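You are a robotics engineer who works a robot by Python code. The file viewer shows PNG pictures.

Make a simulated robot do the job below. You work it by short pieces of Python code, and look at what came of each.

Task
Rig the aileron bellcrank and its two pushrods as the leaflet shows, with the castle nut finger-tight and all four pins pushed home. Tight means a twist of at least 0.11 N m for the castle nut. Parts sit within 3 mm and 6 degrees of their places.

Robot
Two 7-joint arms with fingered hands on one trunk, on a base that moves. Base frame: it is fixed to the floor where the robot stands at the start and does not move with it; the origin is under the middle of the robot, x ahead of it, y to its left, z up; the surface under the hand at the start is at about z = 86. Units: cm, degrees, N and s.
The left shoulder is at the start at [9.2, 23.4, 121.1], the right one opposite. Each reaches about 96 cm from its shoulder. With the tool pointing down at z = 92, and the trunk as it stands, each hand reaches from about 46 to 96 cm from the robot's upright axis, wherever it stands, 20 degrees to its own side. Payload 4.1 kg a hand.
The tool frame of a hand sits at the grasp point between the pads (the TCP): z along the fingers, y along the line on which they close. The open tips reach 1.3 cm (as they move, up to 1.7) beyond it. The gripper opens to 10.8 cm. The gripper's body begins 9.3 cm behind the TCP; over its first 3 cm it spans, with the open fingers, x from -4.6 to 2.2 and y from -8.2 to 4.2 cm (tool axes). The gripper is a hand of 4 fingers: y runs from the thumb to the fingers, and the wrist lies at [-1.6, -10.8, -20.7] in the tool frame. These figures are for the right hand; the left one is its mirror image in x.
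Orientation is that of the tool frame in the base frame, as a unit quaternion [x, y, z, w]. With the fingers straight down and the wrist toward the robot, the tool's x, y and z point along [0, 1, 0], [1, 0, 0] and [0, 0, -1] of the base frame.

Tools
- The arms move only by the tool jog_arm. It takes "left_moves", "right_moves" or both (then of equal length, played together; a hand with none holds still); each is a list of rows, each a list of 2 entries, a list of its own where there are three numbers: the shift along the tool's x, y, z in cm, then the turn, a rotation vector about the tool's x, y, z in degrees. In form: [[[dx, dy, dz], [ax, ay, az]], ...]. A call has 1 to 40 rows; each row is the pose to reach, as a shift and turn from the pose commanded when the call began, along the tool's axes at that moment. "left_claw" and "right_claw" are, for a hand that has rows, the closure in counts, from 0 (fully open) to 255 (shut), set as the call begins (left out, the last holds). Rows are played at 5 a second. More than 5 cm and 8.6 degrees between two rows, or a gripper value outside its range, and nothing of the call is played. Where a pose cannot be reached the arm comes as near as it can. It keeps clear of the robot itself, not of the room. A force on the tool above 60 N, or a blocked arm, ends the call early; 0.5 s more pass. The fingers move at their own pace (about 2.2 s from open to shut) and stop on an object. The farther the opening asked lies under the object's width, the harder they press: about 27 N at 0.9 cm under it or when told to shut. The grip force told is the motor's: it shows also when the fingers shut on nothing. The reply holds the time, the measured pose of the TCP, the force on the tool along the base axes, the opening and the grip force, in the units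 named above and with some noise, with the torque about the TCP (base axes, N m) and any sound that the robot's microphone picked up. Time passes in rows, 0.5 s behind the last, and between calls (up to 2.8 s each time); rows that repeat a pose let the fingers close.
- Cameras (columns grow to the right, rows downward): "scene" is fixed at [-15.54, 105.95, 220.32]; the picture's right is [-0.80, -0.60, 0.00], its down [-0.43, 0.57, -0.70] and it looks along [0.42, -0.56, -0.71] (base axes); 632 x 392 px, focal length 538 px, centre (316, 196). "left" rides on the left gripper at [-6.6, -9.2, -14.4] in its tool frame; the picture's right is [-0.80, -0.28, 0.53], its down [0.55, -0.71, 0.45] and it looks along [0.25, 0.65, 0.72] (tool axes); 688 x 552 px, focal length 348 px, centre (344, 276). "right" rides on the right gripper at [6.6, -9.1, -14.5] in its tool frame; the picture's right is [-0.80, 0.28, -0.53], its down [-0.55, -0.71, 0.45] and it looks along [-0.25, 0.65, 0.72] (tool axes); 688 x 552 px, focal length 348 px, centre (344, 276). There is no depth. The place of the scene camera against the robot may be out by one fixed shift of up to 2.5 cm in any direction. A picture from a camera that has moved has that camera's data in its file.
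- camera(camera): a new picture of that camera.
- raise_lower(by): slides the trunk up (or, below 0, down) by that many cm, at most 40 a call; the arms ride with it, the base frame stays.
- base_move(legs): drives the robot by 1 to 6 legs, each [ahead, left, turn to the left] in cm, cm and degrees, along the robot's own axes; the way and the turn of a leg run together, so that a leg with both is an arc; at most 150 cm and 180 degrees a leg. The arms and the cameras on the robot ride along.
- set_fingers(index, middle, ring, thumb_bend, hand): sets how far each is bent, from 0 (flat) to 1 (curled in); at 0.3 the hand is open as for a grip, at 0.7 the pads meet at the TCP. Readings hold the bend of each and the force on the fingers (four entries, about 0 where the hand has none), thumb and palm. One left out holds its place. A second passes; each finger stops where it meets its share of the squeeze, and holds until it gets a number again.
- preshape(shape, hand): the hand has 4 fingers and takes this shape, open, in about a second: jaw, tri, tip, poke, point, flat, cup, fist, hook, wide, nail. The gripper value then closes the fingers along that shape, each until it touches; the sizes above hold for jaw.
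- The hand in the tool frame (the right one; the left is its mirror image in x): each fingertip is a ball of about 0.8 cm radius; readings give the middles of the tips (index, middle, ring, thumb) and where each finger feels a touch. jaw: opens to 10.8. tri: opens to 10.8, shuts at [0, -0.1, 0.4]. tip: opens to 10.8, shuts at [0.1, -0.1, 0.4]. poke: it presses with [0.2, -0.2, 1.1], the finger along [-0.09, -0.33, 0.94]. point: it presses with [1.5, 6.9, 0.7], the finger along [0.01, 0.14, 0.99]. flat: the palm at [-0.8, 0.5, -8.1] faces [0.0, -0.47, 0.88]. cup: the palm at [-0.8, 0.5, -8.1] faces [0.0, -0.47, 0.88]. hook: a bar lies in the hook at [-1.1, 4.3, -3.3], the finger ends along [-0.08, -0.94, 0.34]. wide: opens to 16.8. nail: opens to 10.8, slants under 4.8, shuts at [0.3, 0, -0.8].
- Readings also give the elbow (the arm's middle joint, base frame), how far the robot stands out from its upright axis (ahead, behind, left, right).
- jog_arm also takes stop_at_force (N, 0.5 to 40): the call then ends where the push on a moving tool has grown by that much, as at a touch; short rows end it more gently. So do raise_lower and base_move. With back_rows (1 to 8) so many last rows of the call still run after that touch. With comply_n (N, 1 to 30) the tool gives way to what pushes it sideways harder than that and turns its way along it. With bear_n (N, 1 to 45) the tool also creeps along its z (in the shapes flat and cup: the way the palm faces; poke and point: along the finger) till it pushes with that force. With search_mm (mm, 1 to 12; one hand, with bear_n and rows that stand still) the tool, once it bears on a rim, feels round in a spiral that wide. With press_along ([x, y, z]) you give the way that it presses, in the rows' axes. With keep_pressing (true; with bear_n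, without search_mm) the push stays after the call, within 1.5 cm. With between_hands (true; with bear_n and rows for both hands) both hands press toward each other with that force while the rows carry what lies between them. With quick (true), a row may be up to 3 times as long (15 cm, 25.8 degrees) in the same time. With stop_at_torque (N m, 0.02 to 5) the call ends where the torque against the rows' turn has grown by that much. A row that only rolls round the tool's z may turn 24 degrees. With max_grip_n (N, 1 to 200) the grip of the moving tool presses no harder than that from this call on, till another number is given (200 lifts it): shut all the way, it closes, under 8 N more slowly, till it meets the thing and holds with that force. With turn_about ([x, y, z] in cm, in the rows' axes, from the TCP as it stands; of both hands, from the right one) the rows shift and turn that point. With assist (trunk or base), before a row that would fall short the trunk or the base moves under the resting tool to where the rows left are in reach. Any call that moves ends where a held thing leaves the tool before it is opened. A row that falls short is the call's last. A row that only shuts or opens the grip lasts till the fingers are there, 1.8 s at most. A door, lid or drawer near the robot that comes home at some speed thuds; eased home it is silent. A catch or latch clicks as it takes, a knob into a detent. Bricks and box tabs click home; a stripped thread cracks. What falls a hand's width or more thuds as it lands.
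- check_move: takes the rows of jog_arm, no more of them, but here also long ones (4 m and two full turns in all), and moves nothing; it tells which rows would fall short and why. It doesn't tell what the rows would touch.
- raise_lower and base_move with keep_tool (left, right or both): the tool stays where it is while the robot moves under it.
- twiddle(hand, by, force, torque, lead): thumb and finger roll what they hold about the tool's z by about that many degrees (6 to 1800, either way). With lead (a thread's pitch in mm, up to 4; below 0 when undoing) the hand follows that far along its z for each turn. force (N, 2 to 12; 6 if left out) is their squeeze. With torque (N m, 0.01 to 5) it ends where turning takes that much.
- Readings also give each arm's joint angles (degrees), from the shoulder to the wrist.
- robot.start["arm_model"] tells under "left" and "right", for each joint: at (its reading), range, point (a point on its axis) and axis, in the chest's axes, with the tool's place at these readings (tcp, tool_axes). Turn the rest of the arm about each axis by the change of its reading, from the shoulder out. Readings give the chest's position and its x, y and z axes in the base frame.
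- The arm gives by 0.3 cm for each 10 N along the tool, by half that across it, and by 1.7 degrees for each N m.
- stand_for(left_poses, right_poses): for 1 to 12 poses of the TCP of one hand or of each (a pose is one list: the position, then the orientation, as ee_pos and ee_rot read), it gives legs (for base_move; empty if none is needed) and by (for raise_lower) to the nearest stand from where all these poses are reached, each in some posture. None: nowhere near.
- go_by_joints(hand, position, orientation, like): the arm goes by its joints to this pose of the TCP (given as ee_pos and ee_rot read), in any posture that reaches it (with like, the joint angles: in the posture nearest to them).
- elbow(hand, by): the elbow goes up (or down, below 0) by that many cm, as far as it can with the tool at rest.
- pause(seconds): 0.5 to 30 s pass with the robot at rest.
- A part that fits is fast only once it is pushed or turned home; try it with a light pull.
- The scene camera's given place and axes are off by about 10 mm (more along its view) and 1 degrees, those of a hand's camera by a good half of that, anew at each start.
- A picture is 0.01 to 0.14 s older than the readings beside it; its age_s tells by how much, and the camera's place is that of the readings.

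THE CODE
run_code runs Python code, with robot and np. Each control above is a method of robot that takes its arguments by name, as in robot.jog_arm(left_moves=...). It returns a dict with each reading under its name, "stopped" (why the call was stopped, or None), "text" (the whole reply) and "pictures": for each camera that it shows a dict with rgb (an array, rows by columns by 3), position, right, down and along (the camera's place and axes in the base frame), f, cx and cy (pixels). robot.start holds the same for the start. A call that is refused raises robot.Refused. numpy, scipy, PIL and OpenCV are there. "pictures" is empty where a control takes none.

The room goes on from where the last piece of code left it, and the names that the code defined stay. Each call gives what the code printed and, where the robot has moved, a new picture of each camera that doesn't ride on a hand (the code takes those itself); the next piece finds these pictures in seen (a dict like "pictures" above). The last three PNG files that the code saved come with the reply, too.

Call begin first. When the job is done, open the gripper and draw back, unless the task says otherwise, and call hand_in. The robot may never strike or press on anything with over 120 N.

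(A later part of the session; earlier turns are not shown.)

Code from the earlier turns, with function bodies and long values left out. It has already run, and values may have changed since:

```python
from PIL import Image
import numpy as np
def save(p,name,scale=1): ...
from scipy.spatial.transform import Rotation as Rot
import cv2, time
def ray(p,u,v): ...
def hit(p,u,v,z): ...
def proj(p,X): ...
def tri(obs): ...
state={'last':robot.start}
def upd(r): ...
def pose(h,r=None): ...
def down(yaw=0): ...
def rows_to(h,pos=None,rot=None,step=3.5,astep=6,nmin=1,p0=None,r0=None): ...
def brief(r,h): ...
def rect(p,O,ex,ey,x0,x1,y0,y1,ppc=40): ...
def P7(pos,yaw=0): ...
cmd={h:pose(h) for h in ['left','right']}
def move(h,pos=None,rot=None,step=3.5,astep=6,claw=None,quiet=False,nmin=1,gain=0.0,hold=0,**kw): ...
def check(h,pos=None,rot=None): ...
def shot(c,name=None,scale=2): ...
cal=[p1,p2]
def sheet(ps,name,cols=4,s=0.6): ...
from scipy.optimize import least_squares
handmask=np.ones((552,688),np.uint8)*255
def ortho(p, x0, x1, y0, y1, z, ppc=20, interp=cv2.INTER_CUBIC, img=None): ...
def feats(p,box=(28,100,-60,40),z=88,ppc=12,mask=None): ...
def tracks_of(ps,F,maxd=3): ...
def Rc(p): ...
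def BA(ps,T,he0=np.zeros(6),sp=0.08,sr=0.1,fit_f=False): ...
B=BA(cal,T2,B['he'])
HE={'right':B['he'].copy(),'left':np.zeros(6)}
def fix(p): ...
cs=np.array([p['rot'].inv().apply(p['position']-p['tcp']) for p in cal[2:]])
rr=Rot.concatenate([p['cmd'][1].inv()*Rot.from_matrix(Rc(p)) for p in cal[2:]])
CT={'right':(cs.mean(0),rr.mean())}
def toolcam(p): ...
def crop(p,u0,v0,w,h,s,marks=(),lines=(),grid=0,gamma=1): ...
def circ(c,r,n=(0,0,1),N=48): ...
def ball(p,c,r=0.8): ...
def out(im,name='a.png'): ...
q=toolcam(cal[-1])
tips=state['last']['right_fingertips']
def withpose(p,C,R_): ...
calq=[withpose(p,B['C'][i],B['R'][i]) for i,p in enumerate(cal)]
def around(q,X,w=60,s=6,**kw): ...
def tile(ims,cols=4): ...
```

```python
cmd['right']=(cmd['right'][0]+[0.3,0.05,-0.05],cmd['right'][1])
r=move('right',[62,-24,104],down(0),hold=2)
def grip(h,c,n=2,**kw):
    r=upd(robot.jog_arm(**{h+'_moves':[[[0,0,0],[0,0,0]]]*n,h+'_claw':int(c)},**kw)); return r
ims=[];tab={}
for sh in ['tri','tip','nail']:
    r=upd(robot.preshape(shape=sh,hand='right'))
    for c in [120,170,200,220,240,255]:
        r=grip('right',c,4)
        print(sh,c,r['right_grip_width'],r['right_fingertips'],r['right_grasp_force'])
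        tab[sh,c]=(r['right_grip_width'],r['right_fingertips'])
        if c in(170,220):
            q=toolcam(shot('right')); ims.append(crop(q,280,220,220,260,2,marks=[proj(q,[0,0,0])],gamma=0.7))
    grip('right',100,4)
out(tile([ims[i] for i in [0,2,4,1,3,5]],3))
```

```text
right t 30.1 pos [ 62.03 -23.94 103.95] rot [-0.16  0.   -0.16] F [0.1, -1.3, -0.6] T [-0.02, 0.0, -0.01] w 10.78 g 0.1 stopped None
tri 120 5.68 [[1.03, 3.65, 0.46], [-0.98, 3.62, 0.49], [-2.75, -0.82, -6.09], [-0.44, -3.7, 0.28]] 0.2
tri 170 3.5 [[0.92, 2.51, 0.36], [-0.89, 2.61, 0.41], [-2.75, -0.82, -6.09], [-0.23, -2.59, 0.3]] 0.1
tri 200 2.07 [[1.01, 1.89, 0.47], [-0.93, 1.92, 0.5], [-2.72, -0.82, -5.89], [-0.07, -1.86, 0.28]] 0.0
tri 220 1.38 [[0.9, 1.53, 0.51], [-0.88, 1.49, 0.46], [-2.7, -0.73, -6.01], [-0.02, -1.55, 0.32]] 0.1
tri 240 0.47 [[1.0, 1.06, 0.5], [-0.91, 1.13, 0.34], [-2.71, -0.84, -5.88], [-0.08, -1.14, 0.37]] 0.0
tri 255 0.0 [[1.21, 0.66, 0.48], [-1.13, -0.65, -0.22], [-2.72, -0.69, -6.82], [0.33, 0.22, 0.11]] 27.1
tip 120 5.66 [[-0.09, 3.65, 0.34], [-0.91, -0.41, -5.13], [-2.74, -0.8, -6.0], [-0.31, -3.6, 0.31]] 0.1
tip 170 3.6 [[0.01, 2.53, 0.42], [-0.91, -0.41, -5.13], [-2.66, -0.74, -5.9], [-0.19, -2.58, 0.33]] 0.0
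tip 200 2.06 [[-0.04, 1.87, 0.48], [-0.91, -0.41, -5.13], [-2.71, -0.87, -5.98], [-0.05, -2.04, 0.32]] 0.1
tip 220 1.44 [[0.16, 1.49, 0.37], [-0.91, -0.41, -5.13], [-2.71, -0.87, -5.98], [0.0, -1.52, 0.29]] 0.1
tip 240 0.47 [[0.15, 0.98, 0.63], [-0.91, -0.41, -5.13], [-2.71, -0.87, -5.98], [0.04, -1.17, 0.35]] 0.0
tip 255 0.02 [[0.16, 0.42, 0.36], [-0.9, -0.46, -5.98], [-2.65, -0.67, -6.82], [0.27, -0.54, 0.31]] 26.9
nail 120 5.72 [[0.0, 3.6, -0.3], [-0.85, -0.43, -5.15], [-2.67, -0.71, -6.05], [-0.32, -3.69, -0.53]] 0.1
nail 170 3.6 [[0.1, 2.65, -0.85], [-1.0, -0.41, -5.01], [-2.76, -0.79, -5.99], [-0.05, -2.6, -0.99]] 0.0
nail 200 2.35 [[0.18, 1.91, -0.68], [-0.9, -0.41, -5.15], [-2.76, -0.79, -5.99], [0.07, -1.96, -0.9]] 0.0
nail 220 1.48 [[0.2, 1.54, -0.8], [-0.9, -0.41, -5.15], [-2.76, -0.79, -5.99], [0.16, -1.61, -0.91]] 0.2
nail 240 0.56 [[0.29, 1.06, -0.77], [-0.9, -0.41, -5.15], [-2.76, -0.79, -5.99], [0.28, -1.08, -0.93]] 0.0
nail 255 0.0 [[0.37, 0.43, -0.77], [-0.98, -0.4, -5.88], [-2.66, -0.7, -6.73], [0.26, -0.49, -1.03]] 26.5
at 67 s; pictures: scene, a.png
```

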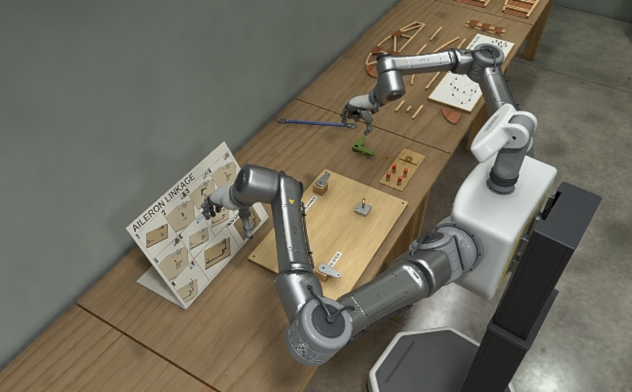

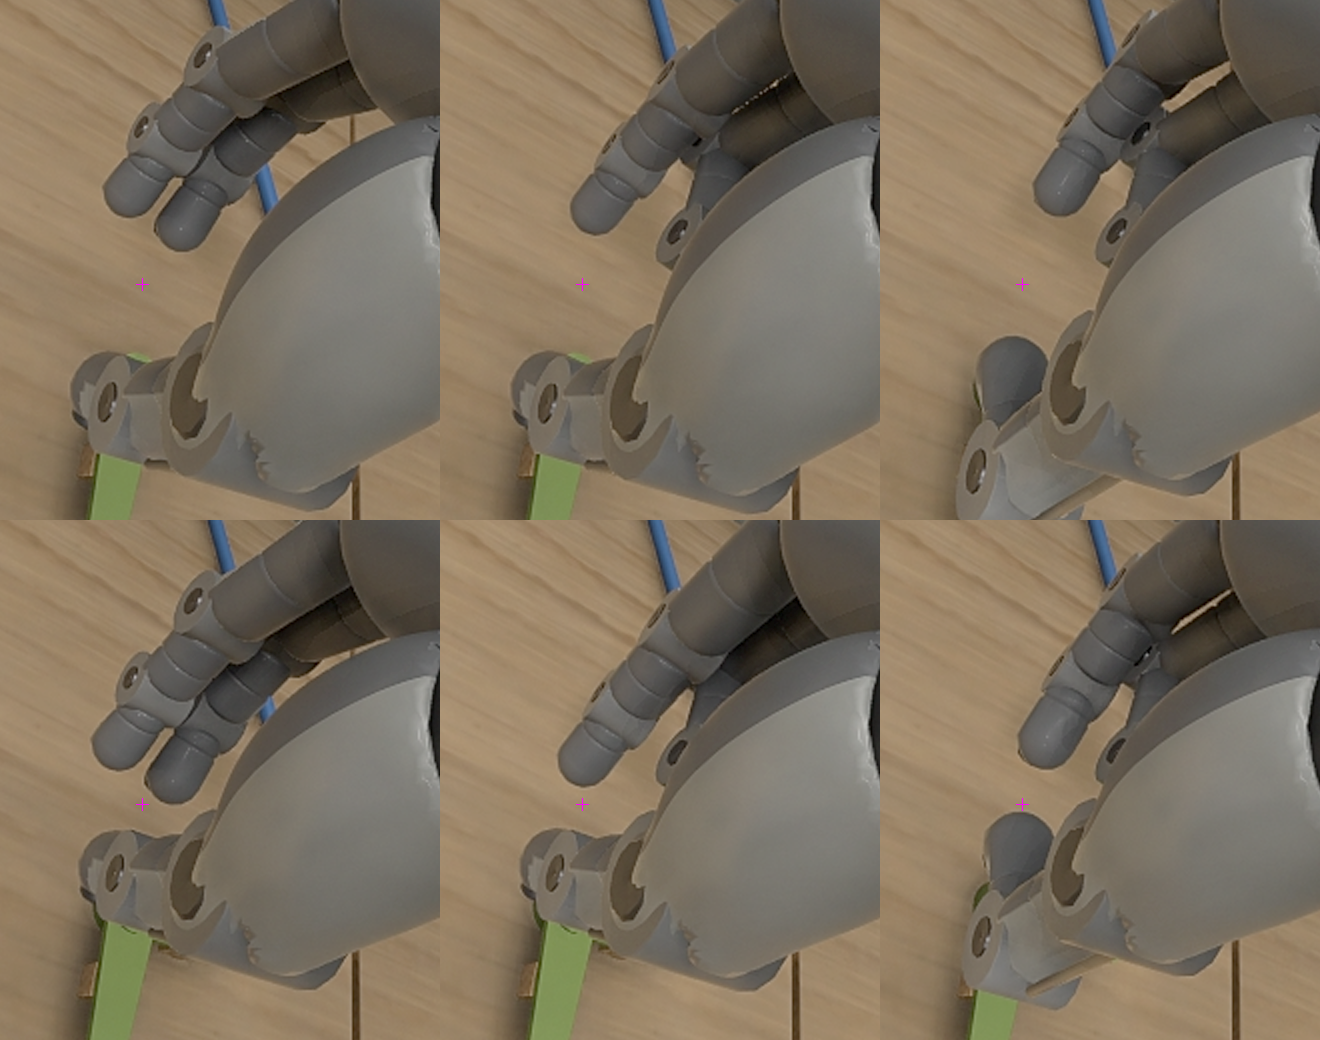

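```python
r=upd(robot.preshape(shape='tri',hand='right')); r=grip('right',150,3); print(r['right_joint angles'])
for yaw in [0,15,25,35,45]:
    print(yaw,check('right',[86.2,6.5,88.3],down(yaw)),check('right',[86.2,6.5,98],down(yaw)))
```

```text
[77.7, 73.3, -65.3, 108.7, -111.8, 70.4, -122.7]
[86.2, 6.5, 88.3] right hand would fall short: row 10 (row 10: joint 4 at its end (1 is at the shoulder); short by 1.4 cm and 0.0 degrees; another posture of the arm reaches the last pose; with assist the robot looks for a place from which the rows are in reach)
right fingertips at the last pose, as now bent (base frame): [[89.1, 7.4, 87.9], [89.2, 5.5, 87.9], [85.5, 3.8, 94.3], [83.1, 6.2, 88.0]]
0 False True
[86.2, 6.5, 88.3] right hand would fall short: row 10 (row 10: joint 7 at its end (1 is at the shoulder); short by 1.4 cm and 1.0 degrees; another posture of the arm reaches the last pose; with assist the robot looks for a place from which the rows are in reach)
right fingertips at the last pose, as now bent (base frame): [[88.7, 8.1, 87.9], [89.3, 6.3, 87.9], [86.2, 3.7, 94.3], [83.3, 5.4, 88.0]]
15 False True
[86.2, 6.5, 88.3] right hand would fall short: row 10 (row 10: joint 7 at its end (1 is at the shoulder); short by 4.0 cm and 2.0 degrees; another posture of the arm reaches the last pose; with assist the robot looks for a place from which the rows are in reach)
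right fingertips at the last pose, as now bent (base frame): [[88.4, 8.6, 87.9], [89.3, 6.9, 87.9], [86.7, 3.8, 94.3], [83.5, 4.9, 88.0]]
[86.2, 6.5, 98] right hand would fall short: row 9 (row 9: joint 7 at its end (1 is at the shoulder); short by 3.1 cm and 2.0 degrees; another posture of the arm reaches the last pose; with assist the robot looks for a place from which the rows are in reach)
right fingertips at the last pose, as now bent (base frame): [[88.4, 8.6, 97.6], [89.3, 6.9, 97.6], [86.7, 3.8, 104.0], [83.5, 4.9, 97.7]]
25 False False
[86.2, 6.5, 88.3] right hand would fall short: row 9, 10 (row 9: joint 7 at its end (1 is at the shoulder); short by 4.0 cm and 3.0 degrees; the last pose is in reach with the trunk moved by -5.0 cm; with assist the robot looks for a place from which the rows are in reach)
right fingertips at the last pose, as now bent (base frame): [[88.0, 8.9, 87.9], [89.2, 7.4, 87.9], [87.1, 3.9, 94.3], [83.8, 4.5, 88.0]]
[86.2, 6.5, 98] right hand would fall short: row 8, 9 (row 8: joint 7 at its end (1 is at the shoulder); short by 2.9 cm and 3.0 degrees; another posture of the arm reaches the last pose; with assist the robot looks for a place from which the rows are in reach)
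right fingertips at the last pose, as now bent (base frame): [[88.0, 8.9, 97.6], [89.2, 7.4, 97.6], [87.1, 3.9, 104.0], [83.8, 4.5, 97.7]]
35 False False
[86.2, 6.5, 88.3] right hand would fall short: row 8, 9, 10 (row 8: joint 7 at its end (1 is at the shoulder); short by 4.0 cm and 4.0 degrees; no clear posture reaches the last pose from here; it does with the base 10.0 cm ahead and 0.0 to the left; it does with the tool turned by [0.0, -30.0, 0.0] degrees about the base axes; with assist the robot looks for a place from which the rows are in reach)
right fingertips at the last pose, as now bent (base frame): [[87.6, 9.2, 87.9], [89.0, 7.9, 87.9], [87.6, 4.1, 94.3], [84.2, 4.1, 88.0]]
[86.2, 6.5, 98] right hand would fall short: row 7, 8, 9 (row 7: joint 7 at its end (1 is at the shoulder); short by 2.8 cm and 3.0 degrees; no clear posture reaches the last pose from here; it does with the base 10.0 cm ahead and 0.0 to the left; it does with the tool turned by [21.0, -21.0, 0.0] degrees about the base axes; with assist the robot looks for a place from which the rows are in reach)
right fingertips at the last pose, as now bent (base frame): [[87.6, 9.2, 97.6], [89.0, 7.9, 97.6], [87.6, 4.1, 104.0], [84.2, 4.1, 97.7]]
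45 False False
at 70 s; pictures: scene
```

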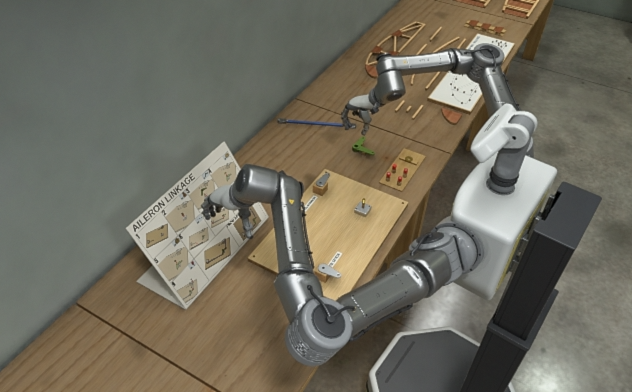

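```python
AM=robot.start['arm_model']
def fk(h,q,chest=np.array([0.45,-0.05,119.2]),hd=0):
    m=AM[h]; Rr=np.eye(3); t=np.zeros(3); pts=[];axs=[]
    for i in range(7):
        a=np.array(m['axis'][i]); a/=np.linalg.norm(a); p=np.array(m['point'][i])
        pts.append(Rr@p+t); axs.append(Rr@a)
        Ri=cv2.Rodrigues(a*np.radians(q[i]-m['at'][i]))[0]
        t=t+Rr@(p-Ri@p); Rr=Rr@Ri
    Rb=cv2.Rodrigues(np.array([0,0,np.radians(hd)]))[0]@cv2.Rodrigues(np.array([0,0.004,0]))[0]
    return Rb@(Rr@np.array(m['tcp'])+t)+chest, Rb@Rr@np.array(m['tool_axes']).T, np.array(pts)@Rb.T+chest, np.array(axs)@Rb.T
def ik(h,pos,rot,q0,chest=np.array([0.45,-0.05,119.2]),hd=0,w=0.002):
    rg=np.array(AM[h]['range']); M=rot.as_matrix(); mid=rg.mean(1); half=(rg[:,1]-rg[:,0])/2
    def res(q):
        p,Rr,pts,_=fk(h,q,chest,hd)
        return np.r_[p-pos,np.degrees(cv2.Rodrigues(Rr@M.T)[0].ravel())*0.5,0.1*((q-mid)/half)**4,w*(q-q0)*0.2]
    s=least_squares(res,np.clip(q0,rg[:,0]+1,rg[:,1]-1),bounds=(rg[:,0],rg[:,1]))
    return s.x,np.linalg.norm(s.fun[:6]),np.min(np.minimum(s.x-rg[:,0],rg[:,1]-s.x))
r=state['last']; print(fk('right',r['right_joint angles'])[:2],r['right_ee_pos'])
qa=np.array(r['right_joint angles']); qb=qa.copy(); qb[4]+=180;qb[5]*=-1;qb[6]+=180
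for nm,q0 in [('A',qa),('B',qb)]:
  for bx,by,bz in [(0,0,0),(0,12,-5),(-12,0,0),(-12,12,0)]:
    print(nm,bx,by,bz)
    for pos,yaw in [([86.2,6.5,88.3],25),([46.2,-6.2,95],0),([46.2,-6.2,95],45),([46.2,-6.2,95],-45),([39,9,92],6),([87,-37,87],-58),([55,-11,92],96)]:
        q,e,m=ik('right',np.array(pos),down(yaw),q0,np.array([.45+bx,by,119.2+bz])); print('   ',pos,yaw,q.round(0),round(e,2),round(m))
```

```text
(array([ 61.57, -23.93, 104.03]), array([[-0.,  1.,  0.],
       [ 1.,  0., -0.],
       [-0.,  0., -1.]])) [62.08, -23.92, 103.91]
A 0 0 0
    [86.2, 6.5, 88.3] 25 [  84.   11.  -84.   23.  -90.   40. -172.] 2.8 0
    [46.2, -6.2, 95] 0 [ 101.   45.  -96.  130. -123.   79.  -66.] 0.0 14
    [46.2, -6.2, 95] 45 [  84.   60.  -82.  128. -119.   52. -128.] 0.0 16
    [46.2, -6.2, 95] -45 [ 111.   31. -106.  117.  -99.   87.  -28.] 0.0 27
    [39, 9, 92] 6 [ 111.   14.  -98.  120. -119.   79.  -50.] 0.0 24
    [87, -37, 87] -58 [  77.   25.  -30.    7. -164.   63. -119.] 0.41 0
    [55, -11, 92] 96 [ 121.   36. -144.   98. -153.  -34. -115.] 0.0 3
A 0 12 -5
    [86.2, 6.5, 88.3] 25 [  84.   29.  -82.   40.  -90.   43. -172.] 2.39 0
    [46.2, -6.2, 95] 0 [  90.   73.  -81.  138. -119.   77.  -89.] 0.0 6
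    [46.2, -6.2, 95] 45 [  85.   84.  -85.  129.  -98.   41. -157.] 0.0 15
    [46.2, -6.2, 95] -45 [ 112.   54. -106.  129. -103.   87.  -39.] 0.0 15
    [39, 9, 92] 6 [ 111.   36.  -97.  138. -120.   80.  -53.] 0.0 6
    [87, -37, 87] -58 [  77.   35.  -23.    7. -164.   61. -130.] 1.34 0
    [55, -11, 92] 96 [ 122.   52. -147.   98. -164.  -43. -114.] 2.37 0
A -12 0 0
    [86.2, 6.5, 88.3] 25 [  84.    8.  -85.   14.  -90.   31. -172.] 11.84 0
    [46.2, -6.2, 95] 0 [  89.   48.  -84.  110. -124.   75.  -91.] 0.0 34
    [46.2, -6.2, 95] 45 [  92.   56.  -95.  104. -101.   36. -150.] 0.0 22
    [46.2, -6.2, 95] -45 [ 104.   34. -102.   98. -104.   87.  -50.] 0.0 28
    [39, 9, 92] 6 [  99.   24.  -92.  106. -123.   75.  -75.] 0.0 38
    [87, -37, 87] -58 [  77.   25.  -30.    7. -164.   53. -117.] 10.18 0
    [55, -11, 92] 96 [ 112.   29. -144.   68. -158.  -51. -106.] 0.0 3
A -12 12 0
    [86.2, 6.5, 88.3] 25 [  82.   19.  -87.   23.  -90.   31. -172.] 10.79 0
    [46.2, -6.2, 95] 0 [  74.   65.  -71.  116. -125.   72. -107.] 0.0 28
    [46.2, -6.2, 95] 45 [  83.   72.  -92.  106.  -90.   34. -172.] 0.39 0
    [46.2, -6.2, 95] -45 [  98.   52. -100.  108. -112.   86.  -56.] 0.0 29
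    [39, 9, 92] 6 [  92.   42.  -90.  120. -128.   76.  -80.] 0.0 24
    [87, -37, 87] -58 [  74.   32.  -25.    7. -164.   48. -125.] 11.67 0
    [55, -11, 92] 96 [ 109.   39. -146.   67. -163.  -58. -112.] 0.0 1
B 0 0 0
    [86.2, 6.5, 88.3] 25 [ 86.   1. -88.  21.  90. -41.  16.] 0.15 19
    [46.2, -6.2, 95] 0 [  55.   37.  -67.  144.   32. -115.   97.] 0.97 0
    [46.2, -6.2, 95] 45 [  91.   61. -109.  144.   29.  -49.   83.] 0.0 0
    [46.2, -6.2, 95] -45 [ 106.   34. -106.  140.   76.  -93.  171.] 0.0 1
    [39, 9, 92] 6 [  97.   18. -102.  139.   47.  -94.  141.] 0.0 5
    [87, -37, 87] -58 [ 74.  28. -81.  31.  55. -68.  87.] 0.0 29
    [55, -11, 92] 96 [ 72.  60. -74. 115. 106. -50. -35.] 0.0 29
B 0 12 -5
    [86.2, 6.5, 88.3] 25 [ 84.  27. -84.  56.  78. -44.  28.] 0.0 50
    [46.2, -6.2, 95] 0 [  40.   45.  -35.  144.   42. -115.   72.] 4.95 0
    [46.2, -6.2, 95] 45 [  29.   29.   -6.  144.   61. -115.   18.] 1.88 0
    [46.2, -6.2, 95] -45 [  82.   55.  -78.  144.   72. -115.  149.] 3.24 0
    [39, 9, 92] 6 [  67.   31.  -74.  144.   44. -115.  108.] 5.75 0
    [87, -37, 87] -58 [  81.   33. -110.   21.   89.  -57.   74.] 0.45 19
    [55, -11, 92] 96 [ 57.  70. -49. 113. 114. -68. -46.] 0.0 31
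B -12 0 0
    [86.2, 6.5, 88.3] 25 [ 85.   3. -94.  21.  90. -30.  19.] 9.75 19
    [46.2, -6.2, 95] 0 [ 81.  49. -89. 128.  43. -82. 105.] 0.0 16
    [46.2, -6.2, 95] 45 [ 70.  56. -75. 125.  53. -56.  49.] 0.0 19
    [46.2, -6.2, 95] -45 [ 101.   36. -104.  120.   71.  -91.  151.] 0.0 21
    [39, 9, 92] 6 [ 91.  26. -98. 124.  44. -84. 120.] 0.0 20
    [87, -37, 87] -58 [  81.   22. -121.   21.   89.  -49.   90.] 9.27 19
    [55, -11, 92] 96 [ 69.  46. -62.  86. 108. -67. -50.] 0.0 48
B -12 12 0
    [86.2, 6.5, 88.3] 25 [ 82.  11. -83.  21.  90. -34.   5.] 7.49 19
    [46.2, -6.2, 95] 0 [ 65.  64. -75. 133.  40. -79.  89.] 0.0 11
    [46.2, -6.2, 95] 45 [ 62.  71. -69. 127.  63. -49.  33.] 0.0 17
    [46.2, -6.2, 95] -45 [  92.   54. -101.  129.   60.  -93.  142.] 0.0 15
    [39, 9, 92] 6 [ 79.  44. -93. 136.  35. -87. 110.] 0.0 8
    [87, -37, 87] -58 [  78.   30. -121.   21.   89.  -43.   84.] 10.73 19
    [55, -11, 92] 96 [ 64.  55. -55.  83. 112. -74. -61.] 0.0 41
at 70 s; pictures: none, as the robot has not moved
```

```python
r=move('right',[62,-30,120],down(0),hold=1)
q,e,m=ik('right',np.array([62,-30,120]),down(0),qb); print(q,e,m)
r=upd(robot.go_by_joints(hand='right',position=[62,-30,120],orientation=down(0).as_quat().tolist(),like=q.tolist()))
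cmd['right']=(np.array([62,-30,120.]),down(0))
print(r['text'])
```

```text
right t 71.6 pos [ 61.95 -29.98 119.87] rot [-0.08 -0.08 -0.16] F [0.6, -0.3, -0.1] T [0.01, -0.02, 0.02] w 4.45 g 0.1 stopped None
[ 81.68  80.55 -54.51 120.28  78.5  -82.51  60.32] 9.882479847506142e-05 23.717128613902744
time: 75.6
left_ee_pos: [56.06, 42.06, 118.08]
left_ee_rot: [0.707, 0.707, -0.001, -0.001]
left_ft_force: [-0.1, -0.6, -0.4]
left_wrist_torque: [0.03, -0.03, 0.04]
left_grip_width: 10.75
left_grasp_force: 0.0
left_shape: jaw
left_bend: [0.3, 0.3, 0.3, 0.3]
left_finger forces: [0.1, 0.0, 0.1, 0.1, 0.1, 0.0]
left_fingertips: [[-0.85, 6.1, 0.39], [0.99, 6.2, 0.45], [2.88, 6.12, -0.02], [0.72, -6.15, 0.2]]
left_joint angles: [57.2, 99.8, -35.7, 124.8, 85.6, -72.1, 47.4]
left_elbow: [15.93, 59.87, 130.34]
right_ee_pos: [61.98, -30.01, 119.86]
right_ee_rot: [0.707, 0.707, 0.0, -0.001]
right_ft_force: [0.6, 0.4, 0.6]
right_wrist_torque: [0.02, 0.02, 0.01]
right_grip_width: 4.45
right_grasp_force: 0.0
right_shape: tri
right_bend: [0.54, 0.53, 0.95, 0.53]
right_finger forces: [0.0, 0.0, 0.1, 0.1, 0.0, 0.0]
right_fingertips: [[0.93, 3.01, 0.41], [-0.88, 2.91, 0.41], [-2.68, -0.72, -5.97], [-0.33, -3.17, 0.3]]
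right_joint angles: [81.8, 81.3, -54.8, 121.3, 78.6, -82.0, 60.9]
right_elbow: [28.34, -55.38, 130.17]
trunk travel left (down, up): [-70.0, 24.0]
robot x, y, heading: [0.07, -0.21, 0.1]
stands out: [68.9, 28.9, 68.0, 62.4]
chest position: [0.5, 0.04, 119.46]
chest axes: [[1.0, 0.0, -0.0032], [0.0, 1.0, -0.0004], [0.0032, 0.0004, 1.0]]
at 76 s; pictures: scene
```

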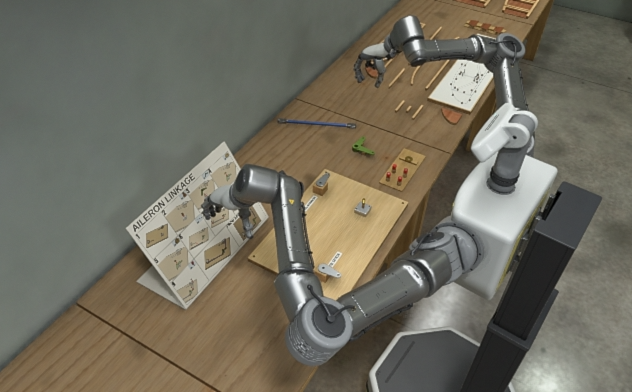

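```python
def resync():
    for h in ['left','right']: cmd[h]=pose(h)
def base(a,l,t=0,**kw):
    r=upd(robot.base_move(legs=[[a,l,t]],**kw)); print('base',r['robot x, y, heading'],r['stopped']); r=upd(robot.pause(seconds=1)); resync(); return r
def trunk(by,**kw):
    r=upd(robot.raise_lower(by=by,**kw)); print('trunk',r['chest position'],r['stopped']); r=upd(robot.pause(seconds=1)); resync(); return r
r=base(-15,0); brief(r,'left'); brief(r,'right')
cal2=[]
for pos,yaw,tilt in [([44,-14,103],0,0),([40,-12,100],-25,0),([46,-16,101],35,0),([48,-14,102],70,0),([42,-4,104],50,0),([36,4,104],20,0)]:
    rot=down(yaw)*Rot.from_euler('x',tilt,degrees=True)
    if check('right',pos,rot):
        r=move('right',pos,rot,hold=2); cal2.append(shot('right'))
sheet(cal2,'a.png',3,0.75)
```

```text
base [-14.94, 0.1, 0.0] None
left t 78.4 pos [ 40.97  42.07 117.95] rot [0.   0.16 0.  ] F [-0.3, 0.1, 0.4] T [0.0, -0.01, 0.03] w 10.75 g 0.0 stopped None
right t 78.4 pos [ 47.16 -29.92 120.04] rot [0.   0.   0.16] F [0.3, -0.3, -0.8] T [0.01, -0.01, 0.01] w 4.45 g 0.2 stopped None
right t 80.7 pos [ 44.02 -14.08 102.97] rot [0.   0.   0.08] F [-0.1, 0.3, 0.2] T [0.02, -0.01, 0.0] w 4.45 g 0.0 stopped None
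right t 82.3 pos [ 40.07 -12.    99.91] rot [ -0.24  -0.08 -24.91] F [-0.5, 0.6, -0.7] T [0.0, 0.02, -0.01] w 4.45 g 0.0 stopped None
right t 84.9 pos [ 46.05 -16.11 101.  ] rot [-0.08 -0.25 34.82] F [0.2, -0.7, -0.3] T [0.0, -0.02, 0.04] w 4.45 g 0.1 stopped None
right t 86.8 pos [ 47.98 -14.05 101.93] rot [ 0.    0.   69.96] F [0.2, 0.8, 0.0] T [-0.03, -0.01, -0.03] w 4.45 g 0.2 stopped None
right t 88.5 pos [ 41.94  -4.19 103.96] rot [ 0.    0.   49.87] F [-0.4, -0.7, -1.0] T [0.0, -0.01, -0.02] w 4.45 g 0.0 stopped None
right t 90.6 pos [ 35.97   3.87 103.93] rot [ 0.   -0.16 20.04] F [-0.4, 0.2, -0.2] T [-0.01, -0.02, 0.01] w 4.45 g 0.0 stopped None
at 91 s; pictures: scene, a.png
```

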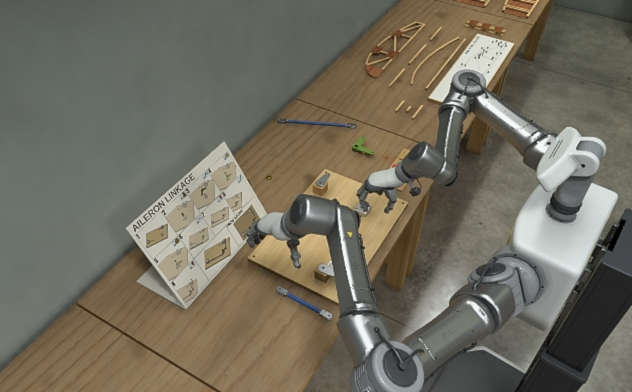

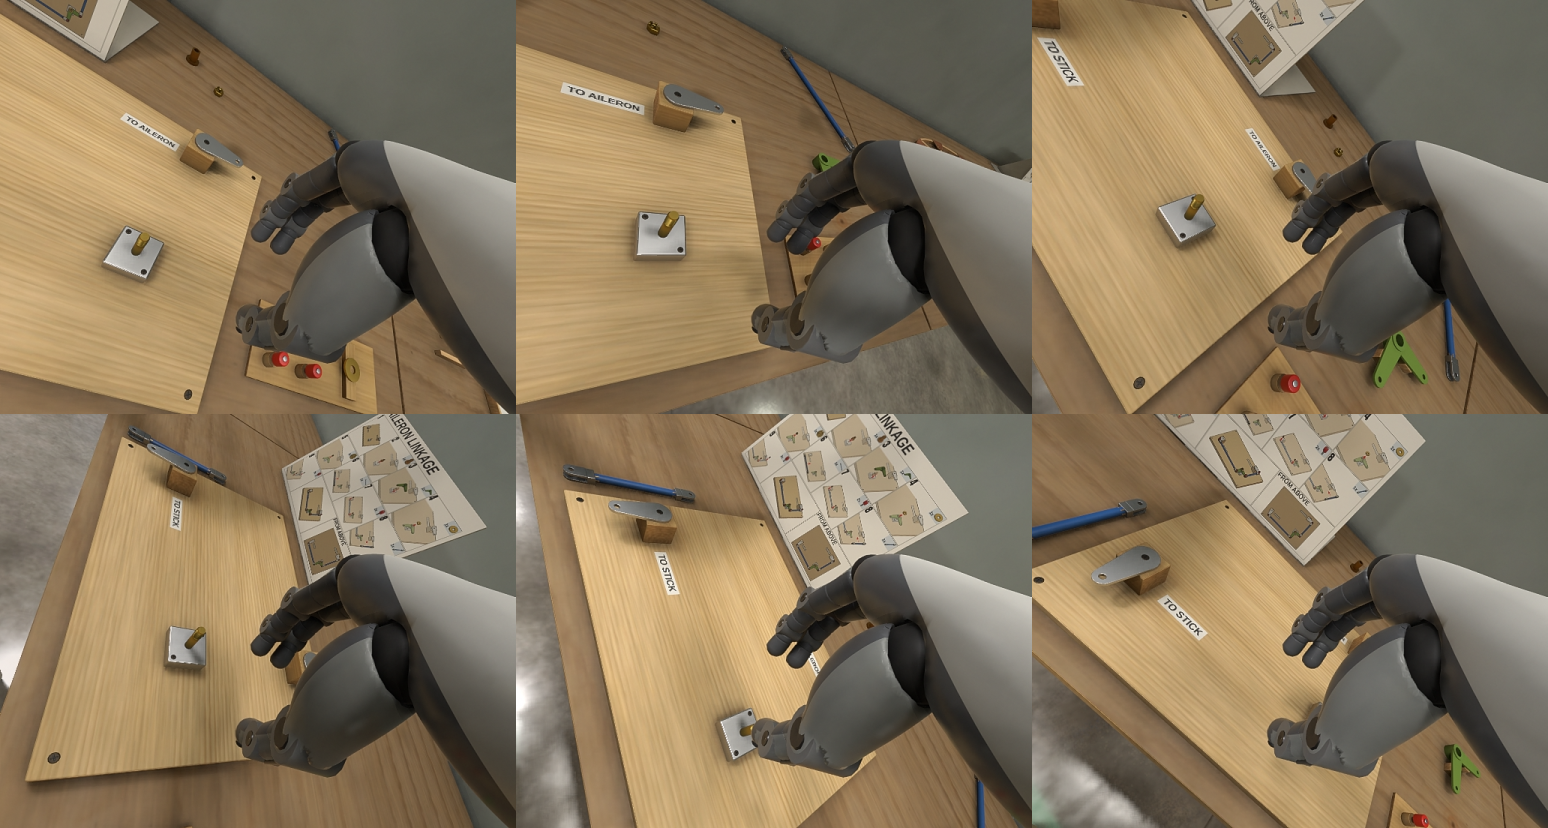

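```python
for pos,yaw,tilt in [([38,14,101],35,0)]:
    rot=down(yaw)*Rot.from_euler('x',tilt,degrees=True)
    if check('right',pos,rot):
        r=move('right',pos,rot,hold=2); cal2.append(shot('right'))
r=move('right',[42,-32,110],down(10),hold=1)
calL=[]
for pos,yaw,tilt in [([40,42,104],0,0),([38,30,103],20,0),([44,30,102],-30,0),([46,12,104],-10,0),([40,4,101],20,0),([48,4,101],-40,0),([50,8,103],-70,0),([52,14,106],0,10),([58,14,108],-30,10)]:
    rot=down(yaw)*Rot.from_euler('x',tilt,degrees=True)
    if check('left',pos,rot):
        r=move('left',pos,rot,hold=2); calL.append(shot('left'))
sheet(cal2[-1:]+calL,'a.png',4,0.6)
```

```text
right t 92.1 pos [ 37.98  13.99 101.06] rot [-0.16  0.   34.82] F [0.0, 0.6, -0.1] T [0.01, -0.03, 0.01] w 4.45 g 0.1 stopped None
right t 95.4 pos [ 41.84 -32.06 109.95] rot [0.16 0.   9.98] F [-0.4, -0.2, 0.1] T [0.0, 0.02, 0.0] w 4.45 g 0.0 stopped None
left t 97.4 pos [ 40.32  41.94 103.99] rot [0.   0.16 0.  ] F [-0.1, -0.2, -0.4] T [0.01, 0.0, 0.02] w 10.78 g 0.0 stopped None
left t 99.1 pos [ 38.04  29.92 103.19] rot [ 0.16  0.16 19.79] F [0.3, 0.2, 0.4] T [-0.03, 0.0, 0.01] w 10.78 g 0.0 stopped None
left t 101.4 pos [ 44.21  29.93 102.09] rot [  0.08  -0.25 -30.15] F [-0.1, 0.1, 0.6] T [-0.02, -0.02, 0.01] w 10.78 g 0.1 stopped None
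left t 104.2 pos [ 46.25  12.12 103.96] rot [ 0.24  0.24 -9.82] F [-0.2, 0.3, 0.0] T [0.0, 0.0, 0.03] w 10.78 g 0.0 stopped None
left t 106.3 pos [ 40.17   4.   100.97] rot [ 0.08 -0.41 19.79] F [0.6, 0.6, -0.5] T [-0.02, -0.03, 0.03] w 10.78 g 0.1 stopped None
left t 109.1 pos [ 48.36   3.94 100.95] rot [  0.33   0.   -39.95] F [0.7, -0.2, 0.6] T [0.02, 0.02, -0.02] w 10.78 g 0.0 stopped None
left t 110.8 pos [ 50.15   7.85 103.02] rot [  0.    -0.35 -69.96] F [-0.6, 0.3, -0.5] T [0.01, 0.0, -0.04] w 10.78 g 0.0 stopped None
left t 113.7 pos [ 52.36  13.96 106.02] rot [0.08 9.82 0.08] F [-0.1, -0.3, -0.7] T [-0.02, 0.01, 0.01] w 10.78 g 0.0 stopped None
left t 115.2 pos [ 58.26  13.84 107.96] rot [  2.54   9.93 -30.05] F [0.7, -2.0, 0.2] T [0.01, -0.01, -0.01] w 10.78 g 0.1 stopped None
at 115 s; pictures: scene, a.png
```

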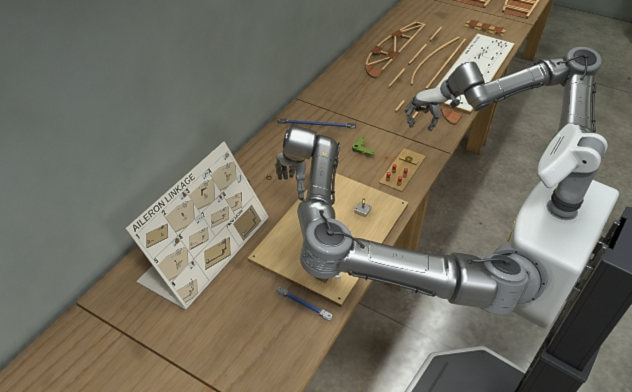

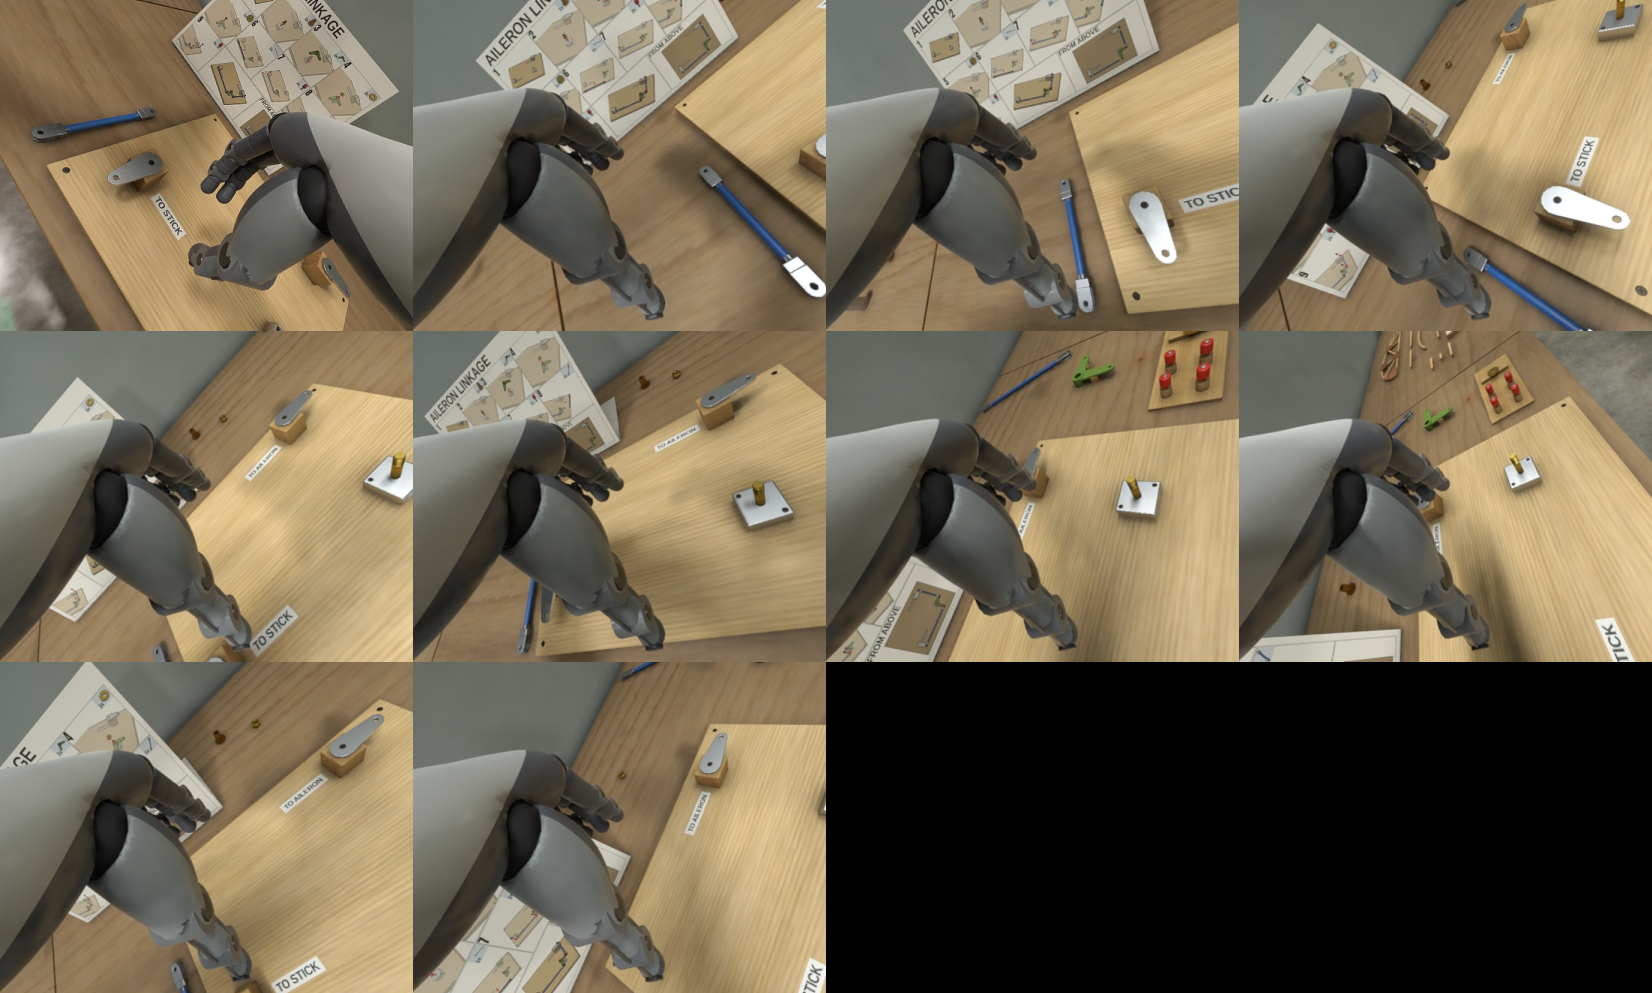

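```python
import scipy.sparse as sps, scipy.sparse.linalg as spl
def BA2(ps,T,sp=0.07,sr=0.09):
    n=len(ps); ci=np.array([x[0] for t in T for x in t]); uv=np.array([x[1:] for t in T for x in t]); pi=np.array([k for k,t in enumerate(T) for x in t])
    fx=[fix(p) for p in ps]
    X0=np.array([tri([(fx[x[0]],x[1],x[2]) for x in t])[0] for t in T])
    Rs=Rot.from_matrix(np.array([Rc(p) for p in ps])); Cs=np.array([p['position'] for p in ps]); side=np.array([p['cam']=='left' for p in ps]).astype(int)
    N=12+6*n
    def cams(v):
        he=v[:12].reshape(2,6)[side]; e=v[12:N].reshape(n,6)
        return Cs+Rs.apply(he[:,:3])+e[:,:3], Rot.from_rotvec(e[:,3:],degrees=True)*Rs*Rot.from_rotvec(he[:,3:],degrees=True),e
    def rp(v):
        C,Rr,e=cams(v); X=v[N:].reshape(-1,3)
        q=np.einsum('nji,nj->ni',Rr.as_matrix()[ci],X[pi]-C[ci]); return q[:,:2]/q[:,2:]*347.9+[343.5,275.5]-uv
    v=np.r_[HE['right'],HE['left'],np.zeros(6*n),X0.ravel()]
    pw=np.r_[1/np.array([.6,.6,.6,.7,.7,.7]*2),np.tile(1/np.array([sp]*3+[sr]*3),n),np.zeros(X0.size)]
    m=2*len(pi); ar=np.arange(m)
    for it in range(20):
        r=rp(v); w=np.repeat(1/0.35/np.sqrt(1+(r**2).sum(1)/0.5**2),2); r=r.ravel()
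        I=[];Jc=[];V=[]
        for off,stride,cnt,idx in [(0,6,2,side[ci]),(12,6,n,ci),(N,3,len(T),pi)]:
            for a in range(stride):
                d=np.zeros(len(v)); d[off+a:off+stride*cnt:stride]=1e-6
                I.append(ar);Jc.append(off+stride*np.repeat(idx,2)+a);V.append((rp(v+d).ravel()-r)/1e-6*w)
        J=sps.csr_matrix((np.concatenate(V),(np.concatenate(I),np.concatenate(Jc))),shape=(m,len(v)))
        H=(J.T@J+sps.diags(pw**2+1e-3)).tocsc(); st=spl.spsolve(H,-(J.T@(r*w)+pw**2*v)); v=v+np.clip(st,-2,2)
    C,Rr,e=cams(v); err=np.linalg.norm(rp(v),axis=1)
    sd=np.sqrt(np.diag(spl.splu(H).solve(np.eye(len(v))[:,:12])[:12]))
    return dict(he=v[:12].reshape(2,6),e=e,X=v[N:].reshape(-1,3),err=err,te=np.array([err[pi==k].max() for k in range(len(T))]),sd=sd,C=C,R=Rr)
allp=cal+cal2+calL
F=[feats(fix(p),box=(26,100,-55,55),z=87.8) for p in allp]; T=tracks_of(allp,F,2.5); print(len(T))
B=BA2(allp,T); print(B['he'],np.median(B['err'])); HE['right'],HE['left']=B['he']
T2=[t for t,e in zip(T,B['te']) if e<1.5]; print(len(T2))
B=BA2(allp,T2); print(B['he'],B['sd'],np.median(B['err'])); print(B['e']); HE['right'],HE['left']=B['he']
allq=[withpose(p,B['C'][i],B['R'][i]) for i,p in enumerate(allp)]
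print(np.histogram(B['X'][:,2],np.arange(85.5,89,0.1)))
```

```text
608
[[-0.09 -0.63  0.44  0.29 -0.03  0.03]
 [-0.72  0.31  1.62  0.32 -0.05  0.49]] 0.17559300059863828
437
[[-0.09 -0.63  0.45  0.28 -0.03  0.04]
 [-0.72  0.31  1.62  0.32 -0.05  0.51]] [0.11 0.09 0.14 0.05 0.05 0.05 0.11 0.09 0.15 0.06 0.06 0.06] 0.14956293238390495
[[ 0.05 -0.03  0.03 -0.06  0.01 -0.02]
 [-0.04  0.03 -0.02 -0.02  0.04 -0.  ]
 [-0.    0.    0.03 -0.03 -0.01  0.03]
 [-0.03  0.03  0.02  0.04  0.06 -0.05]
 [-0.1  -0.02 -0.04 -0.03  0.04  0.02]
 [-0.01 -0.01  0.02  0.04  0.05 -0.02]
 [-0.   -0.01 -0.02 -0.    0.01 -0.08]
 [-0.03  0.01  0.07  0.02 -0.06  0.05]
 [-0.01 -0.02  0.    0.02  0.01  0.  ]
 [ 0.08 -0.01 -0.03 -0.06  0.    0.02]
 [-0.02 -0.06  0.03  0.01 -0.03  0.09]
 [ 0.12  0.01 -0.08 -0.02 -0.04  0.01]
 [ 0.04 -0.09  0.1  -0.02 -0.13  0.02]
 [ 0.06  0.02 -0.04  0.03 -0.01 -0.07]
 [-0.09  0.09 -0.04  0.08  0.02  0.03]
 [-0.03 -0.06 -0.02  0.03  0.01 -0.03]
 [-0.01  0.02 -0.02 -0.06  0.08 -0.01]
 [ 0.01  0.    0.04 -0.   -0.04 -0.02]
 [-0.02 -0.04  0.05 -0.02  0.01  0.05]
 [ 0.09 -0.02  0.01  0.02 -0.07 -0.  ]
 [ 0.    0.05 -0.01 -0.01 -0.03 -0.07]
 [ 0.06  0.09 -0.1   0.06  0.    0.07]
 [-0.01 -0.04  0.02 -0.    0.06  0.07]
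 [-0.04  0.08  0.05 -0.02  0.01 -0.04]
 [-0.05 -0.06 -0.03 -0.04  0.1   0.01]
 [-0.02  0.01 -0.02 -0.01  0.01 -0.08]]
(array([  0,   0,   1,   3,  16,  58,  26,   6,   4,   3,   1,   1,   4,   0,   7,   4,   8,   4,   4,   2,   3,   3,  16,  85, 109,   9,   7,   7,
         6,   0,   3,   1,   0,   1]), array([85.5, 85.6, 85.7, 85.8, 85.9, 86. , 86.1, 86.2, 86.3, 86.4, 86.5, 86.6, 86.7, 86.8, 86.9, 87. , 87.1, 87.2, 87.3, 87.4, 87.5, 87.6, 87.7,
       87.8, 87.9, 88. , 88.1, 88.2, 88.3, 88.4, 88.5, 88.6, 88.7, 88.8, 88.9]))
at 115 s; pictures: none, as the robot has not moved
```

```python
from scipy.ndimage import map_coordinates, gaussian_filter
def edges(q,uv,nrm,rad=2.5,sign=0,wt=None):
    im=q.setdefault('_f',gaussian_filter(q['rgb'].astype(float),(0.5,0.5,0)))
    s=np.arange(-rad-0.5,rad+0.51,0.125)
    P=uv[:,None,:]+s[None,:,None]*nrm[:,None,:]
    val=np.stack([map_coordinates(im[...,c],[P[...,1],P[...,0]],order=1,mode='nearest') for c in range(3)],-1)
    g=val[:,8:]-val[:,:-8]; sm=s[4:-4]
    if wt is not None: G=np.maximum(g@np.array(wt,float),0) if sign else np.abs(g@np.array(wt,float))
    else: G=np.linalg.norm(g,axis=-1) if sign==0 else np.maximum(sign*g.sum(-1),0)
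    k=(G*np.exp(-0.5*(sm/(rad*1.2))**2)).argmax(1); gm=G[np.arange(len(k)),k]
    W=np.maximum(G-0.6*gm[:,None],0)*(np.abs(sm[None]-sm[k][:,None])<1.3)
    off=(W*sm).sum(1)/(W.sum(1)+1e-9)
    return uv+off[:,None]*nrm,gm
def fitcurves(qs,model,x0,sig,rads=(3,2,1.5,1.2),sign=0,gmin=10,wt=None,verbose=True):
    # model(x,q)-> list of 3D polylines
    x=np.array(x0,float); x0=x.copy(); sig=np.array(sig,float)
    def pr(x,q):
        U=[];Nn=[]
        for c in model(x,q):
            u=proj(q,c); t=u[1:]-u[:-1]; t/=np.linalg.norm(t,axis=1,keepdims=True)+1e-12
            U.append((u[1:]+u[:-1])/2); Nn.append(np.c_[-t[:,1],t[:,0]])
        return np.vstack(U),np.vstack(Nn)
    for rad in rads:
        obs=[]
        for q in qs:
            u,n=pr(x,q); e,g=edges(q,u,n,rad,sign,wt); ok=(g>gmin)&(u[:,0]>2)&(u[:,0]<685)&(u[:,1]>2)&(u[:,1]<549); obs.append((e,n,ok))
        def res(x): return np.concatenate([(((pr(x,q)[0]-e)*n).sum(1))[ok]/0.5 for q,(e,n,ok) in zip(qs,obs)]+[(x-x0)/sig])
        s=least_squares(res,x,loss='cauchy',x_scale=np.minimum(sig,1)); x=s.x
    rr=s.fun[:-len(x)]*0.5
    if verbose: print('fit',np.round(x,3).tolist(),'med',round(np.median(np.abs(rr)),2),'n',len(rr))
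    return x
def visible(q,X,m=12):
    u,v=proj(q,X)
    if (np.array(X)-q['position'])@q['along']<3 or not(m<u<688-m and m<v<552-m): return False
    hm=handmask if q['cam']=='right' else handmask[:,::-1]
    return hm[int(v)-m//2:int(v)+m//2,int(u)-m//2:int(u)+m//2].min()>0
def fitcirc(qs,X,r,sign=0,sz=1,sr=0.2,**kw):
    return fitcurves(qs,lambda x,q:[circ(x[:3],x[3],N=32)],list(X)+[r],[1,1,sz,sr],sign=sign,**kw)
LM={}
init=dict(s1=(tri([(allq[1],154.9,333.9),(allq[2],20.5,366)])[0],0.3),s2=(tri([(allq[1],174.9,389.2),(allq[2],42.3,449.3)])[0],0.3),
 stud=([46.24,-6.18,93.3],0.48),
 bFR=(hit(allq[1],657.5/2-.5,503.5/2-.5,87.9),0.38),
 aScrew=(tri([(allq[1],527.5/2-.5,414/2-.5),(allq[2],(945-826)/.6,115/.6)])[0],0.4),
 aHole=(tri([(allq[1],612.5/2-.5,466/2-.5),(allq[0],84/2-.5,125/2-.5)])[0],0.35),
 bNR=(hit(allq[10],188/.75,395/.75,87.9),0.38),
 kScrew=(tri([(allq[15],(1145-1032)/.75,(557-414)/.75),(allq[16],151/.6,162/.6)])[0],0.4),
 kHole=(tri([(allq[15],(1102-1032)/.75,(577-414)/.75),(allq[16],116/.6,178/.6)])[0],0.35),
 bNL=(hit(allq[16],66/.6,170/.6,87.9),0.38), bFL=(hit(allq[16],215/.6,120/.6,87.9),0.38))
ims=[]
for k,(X,r_) in init.items():
    qs=[q for q in allq if visible(q,X) and np.linalg.norm(q['position']-X)<45]
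    print(k,np.round(X,2),len(qs),end=' '); x=fitcirc(qs,X,r_); LM[k]=x
    qs.sort(key=lambda q:np.linalg.norm(q['position']-X))
    ims+=[around(q,x[:3],30,6,lines=[proj(q,circ(x[:3],x[3]))],grid=0) for q in (qs*4)[:4]]
out(tile(ims,8))
```

```text
s1 [47.52 -4.42 89.67] 13 fit [47.51, -4.43, 89.68, 0.272] med 0.24 n 410
s2 [44.68 -7.95 89.67] 10 fit [44.67, -7.956, 89.699, 0.276] med 0.15 n 320
stud [46.24 -6.18 93.3 ] 11 fit [46.09, -6.198, 93.482, 0.511] med 0.34 n 328
bFR [ 67.1  -14.42  87.9 ] 14 fit [67.105, -14.478, 87.877, 0.381] med 0.18 n 448
aScrew [61.23 -5.44 93.71] 13 fit [60.981, -5.5, 94.021, 0.383] med 0.63 n 181
aHole [ 63.63 -10.34  91.88] 16 fit [63.614, -10.324, 91.866, 0.314] med 0.28 n 512
bNR [ 37.23 -17.77  87.9 ] 4 fit [37.283, -17.695, 87.925, 0.405] med 0.16 n 128
kScrew [41.09 23.61 91.54] 5 fit [40.883, 23.411, 91.899, 0.386] med 0.11 n 160
kHole [35.92 22.84 91.78] 5 fit [35.908, 22.879, 91.864, 0.337] med 0.16 n 160
bNL [32.45 27.02 87.9 ] 4 fit [32.452, 27.027, 87.911, 0.397] med 0.19 n 128
bFL [62.17 30.16 87.9 ] 2 fit [62.397, 30.263, 87.774, 0.322] med 0.08 n 64
at 115 s; pictures: a.png
```

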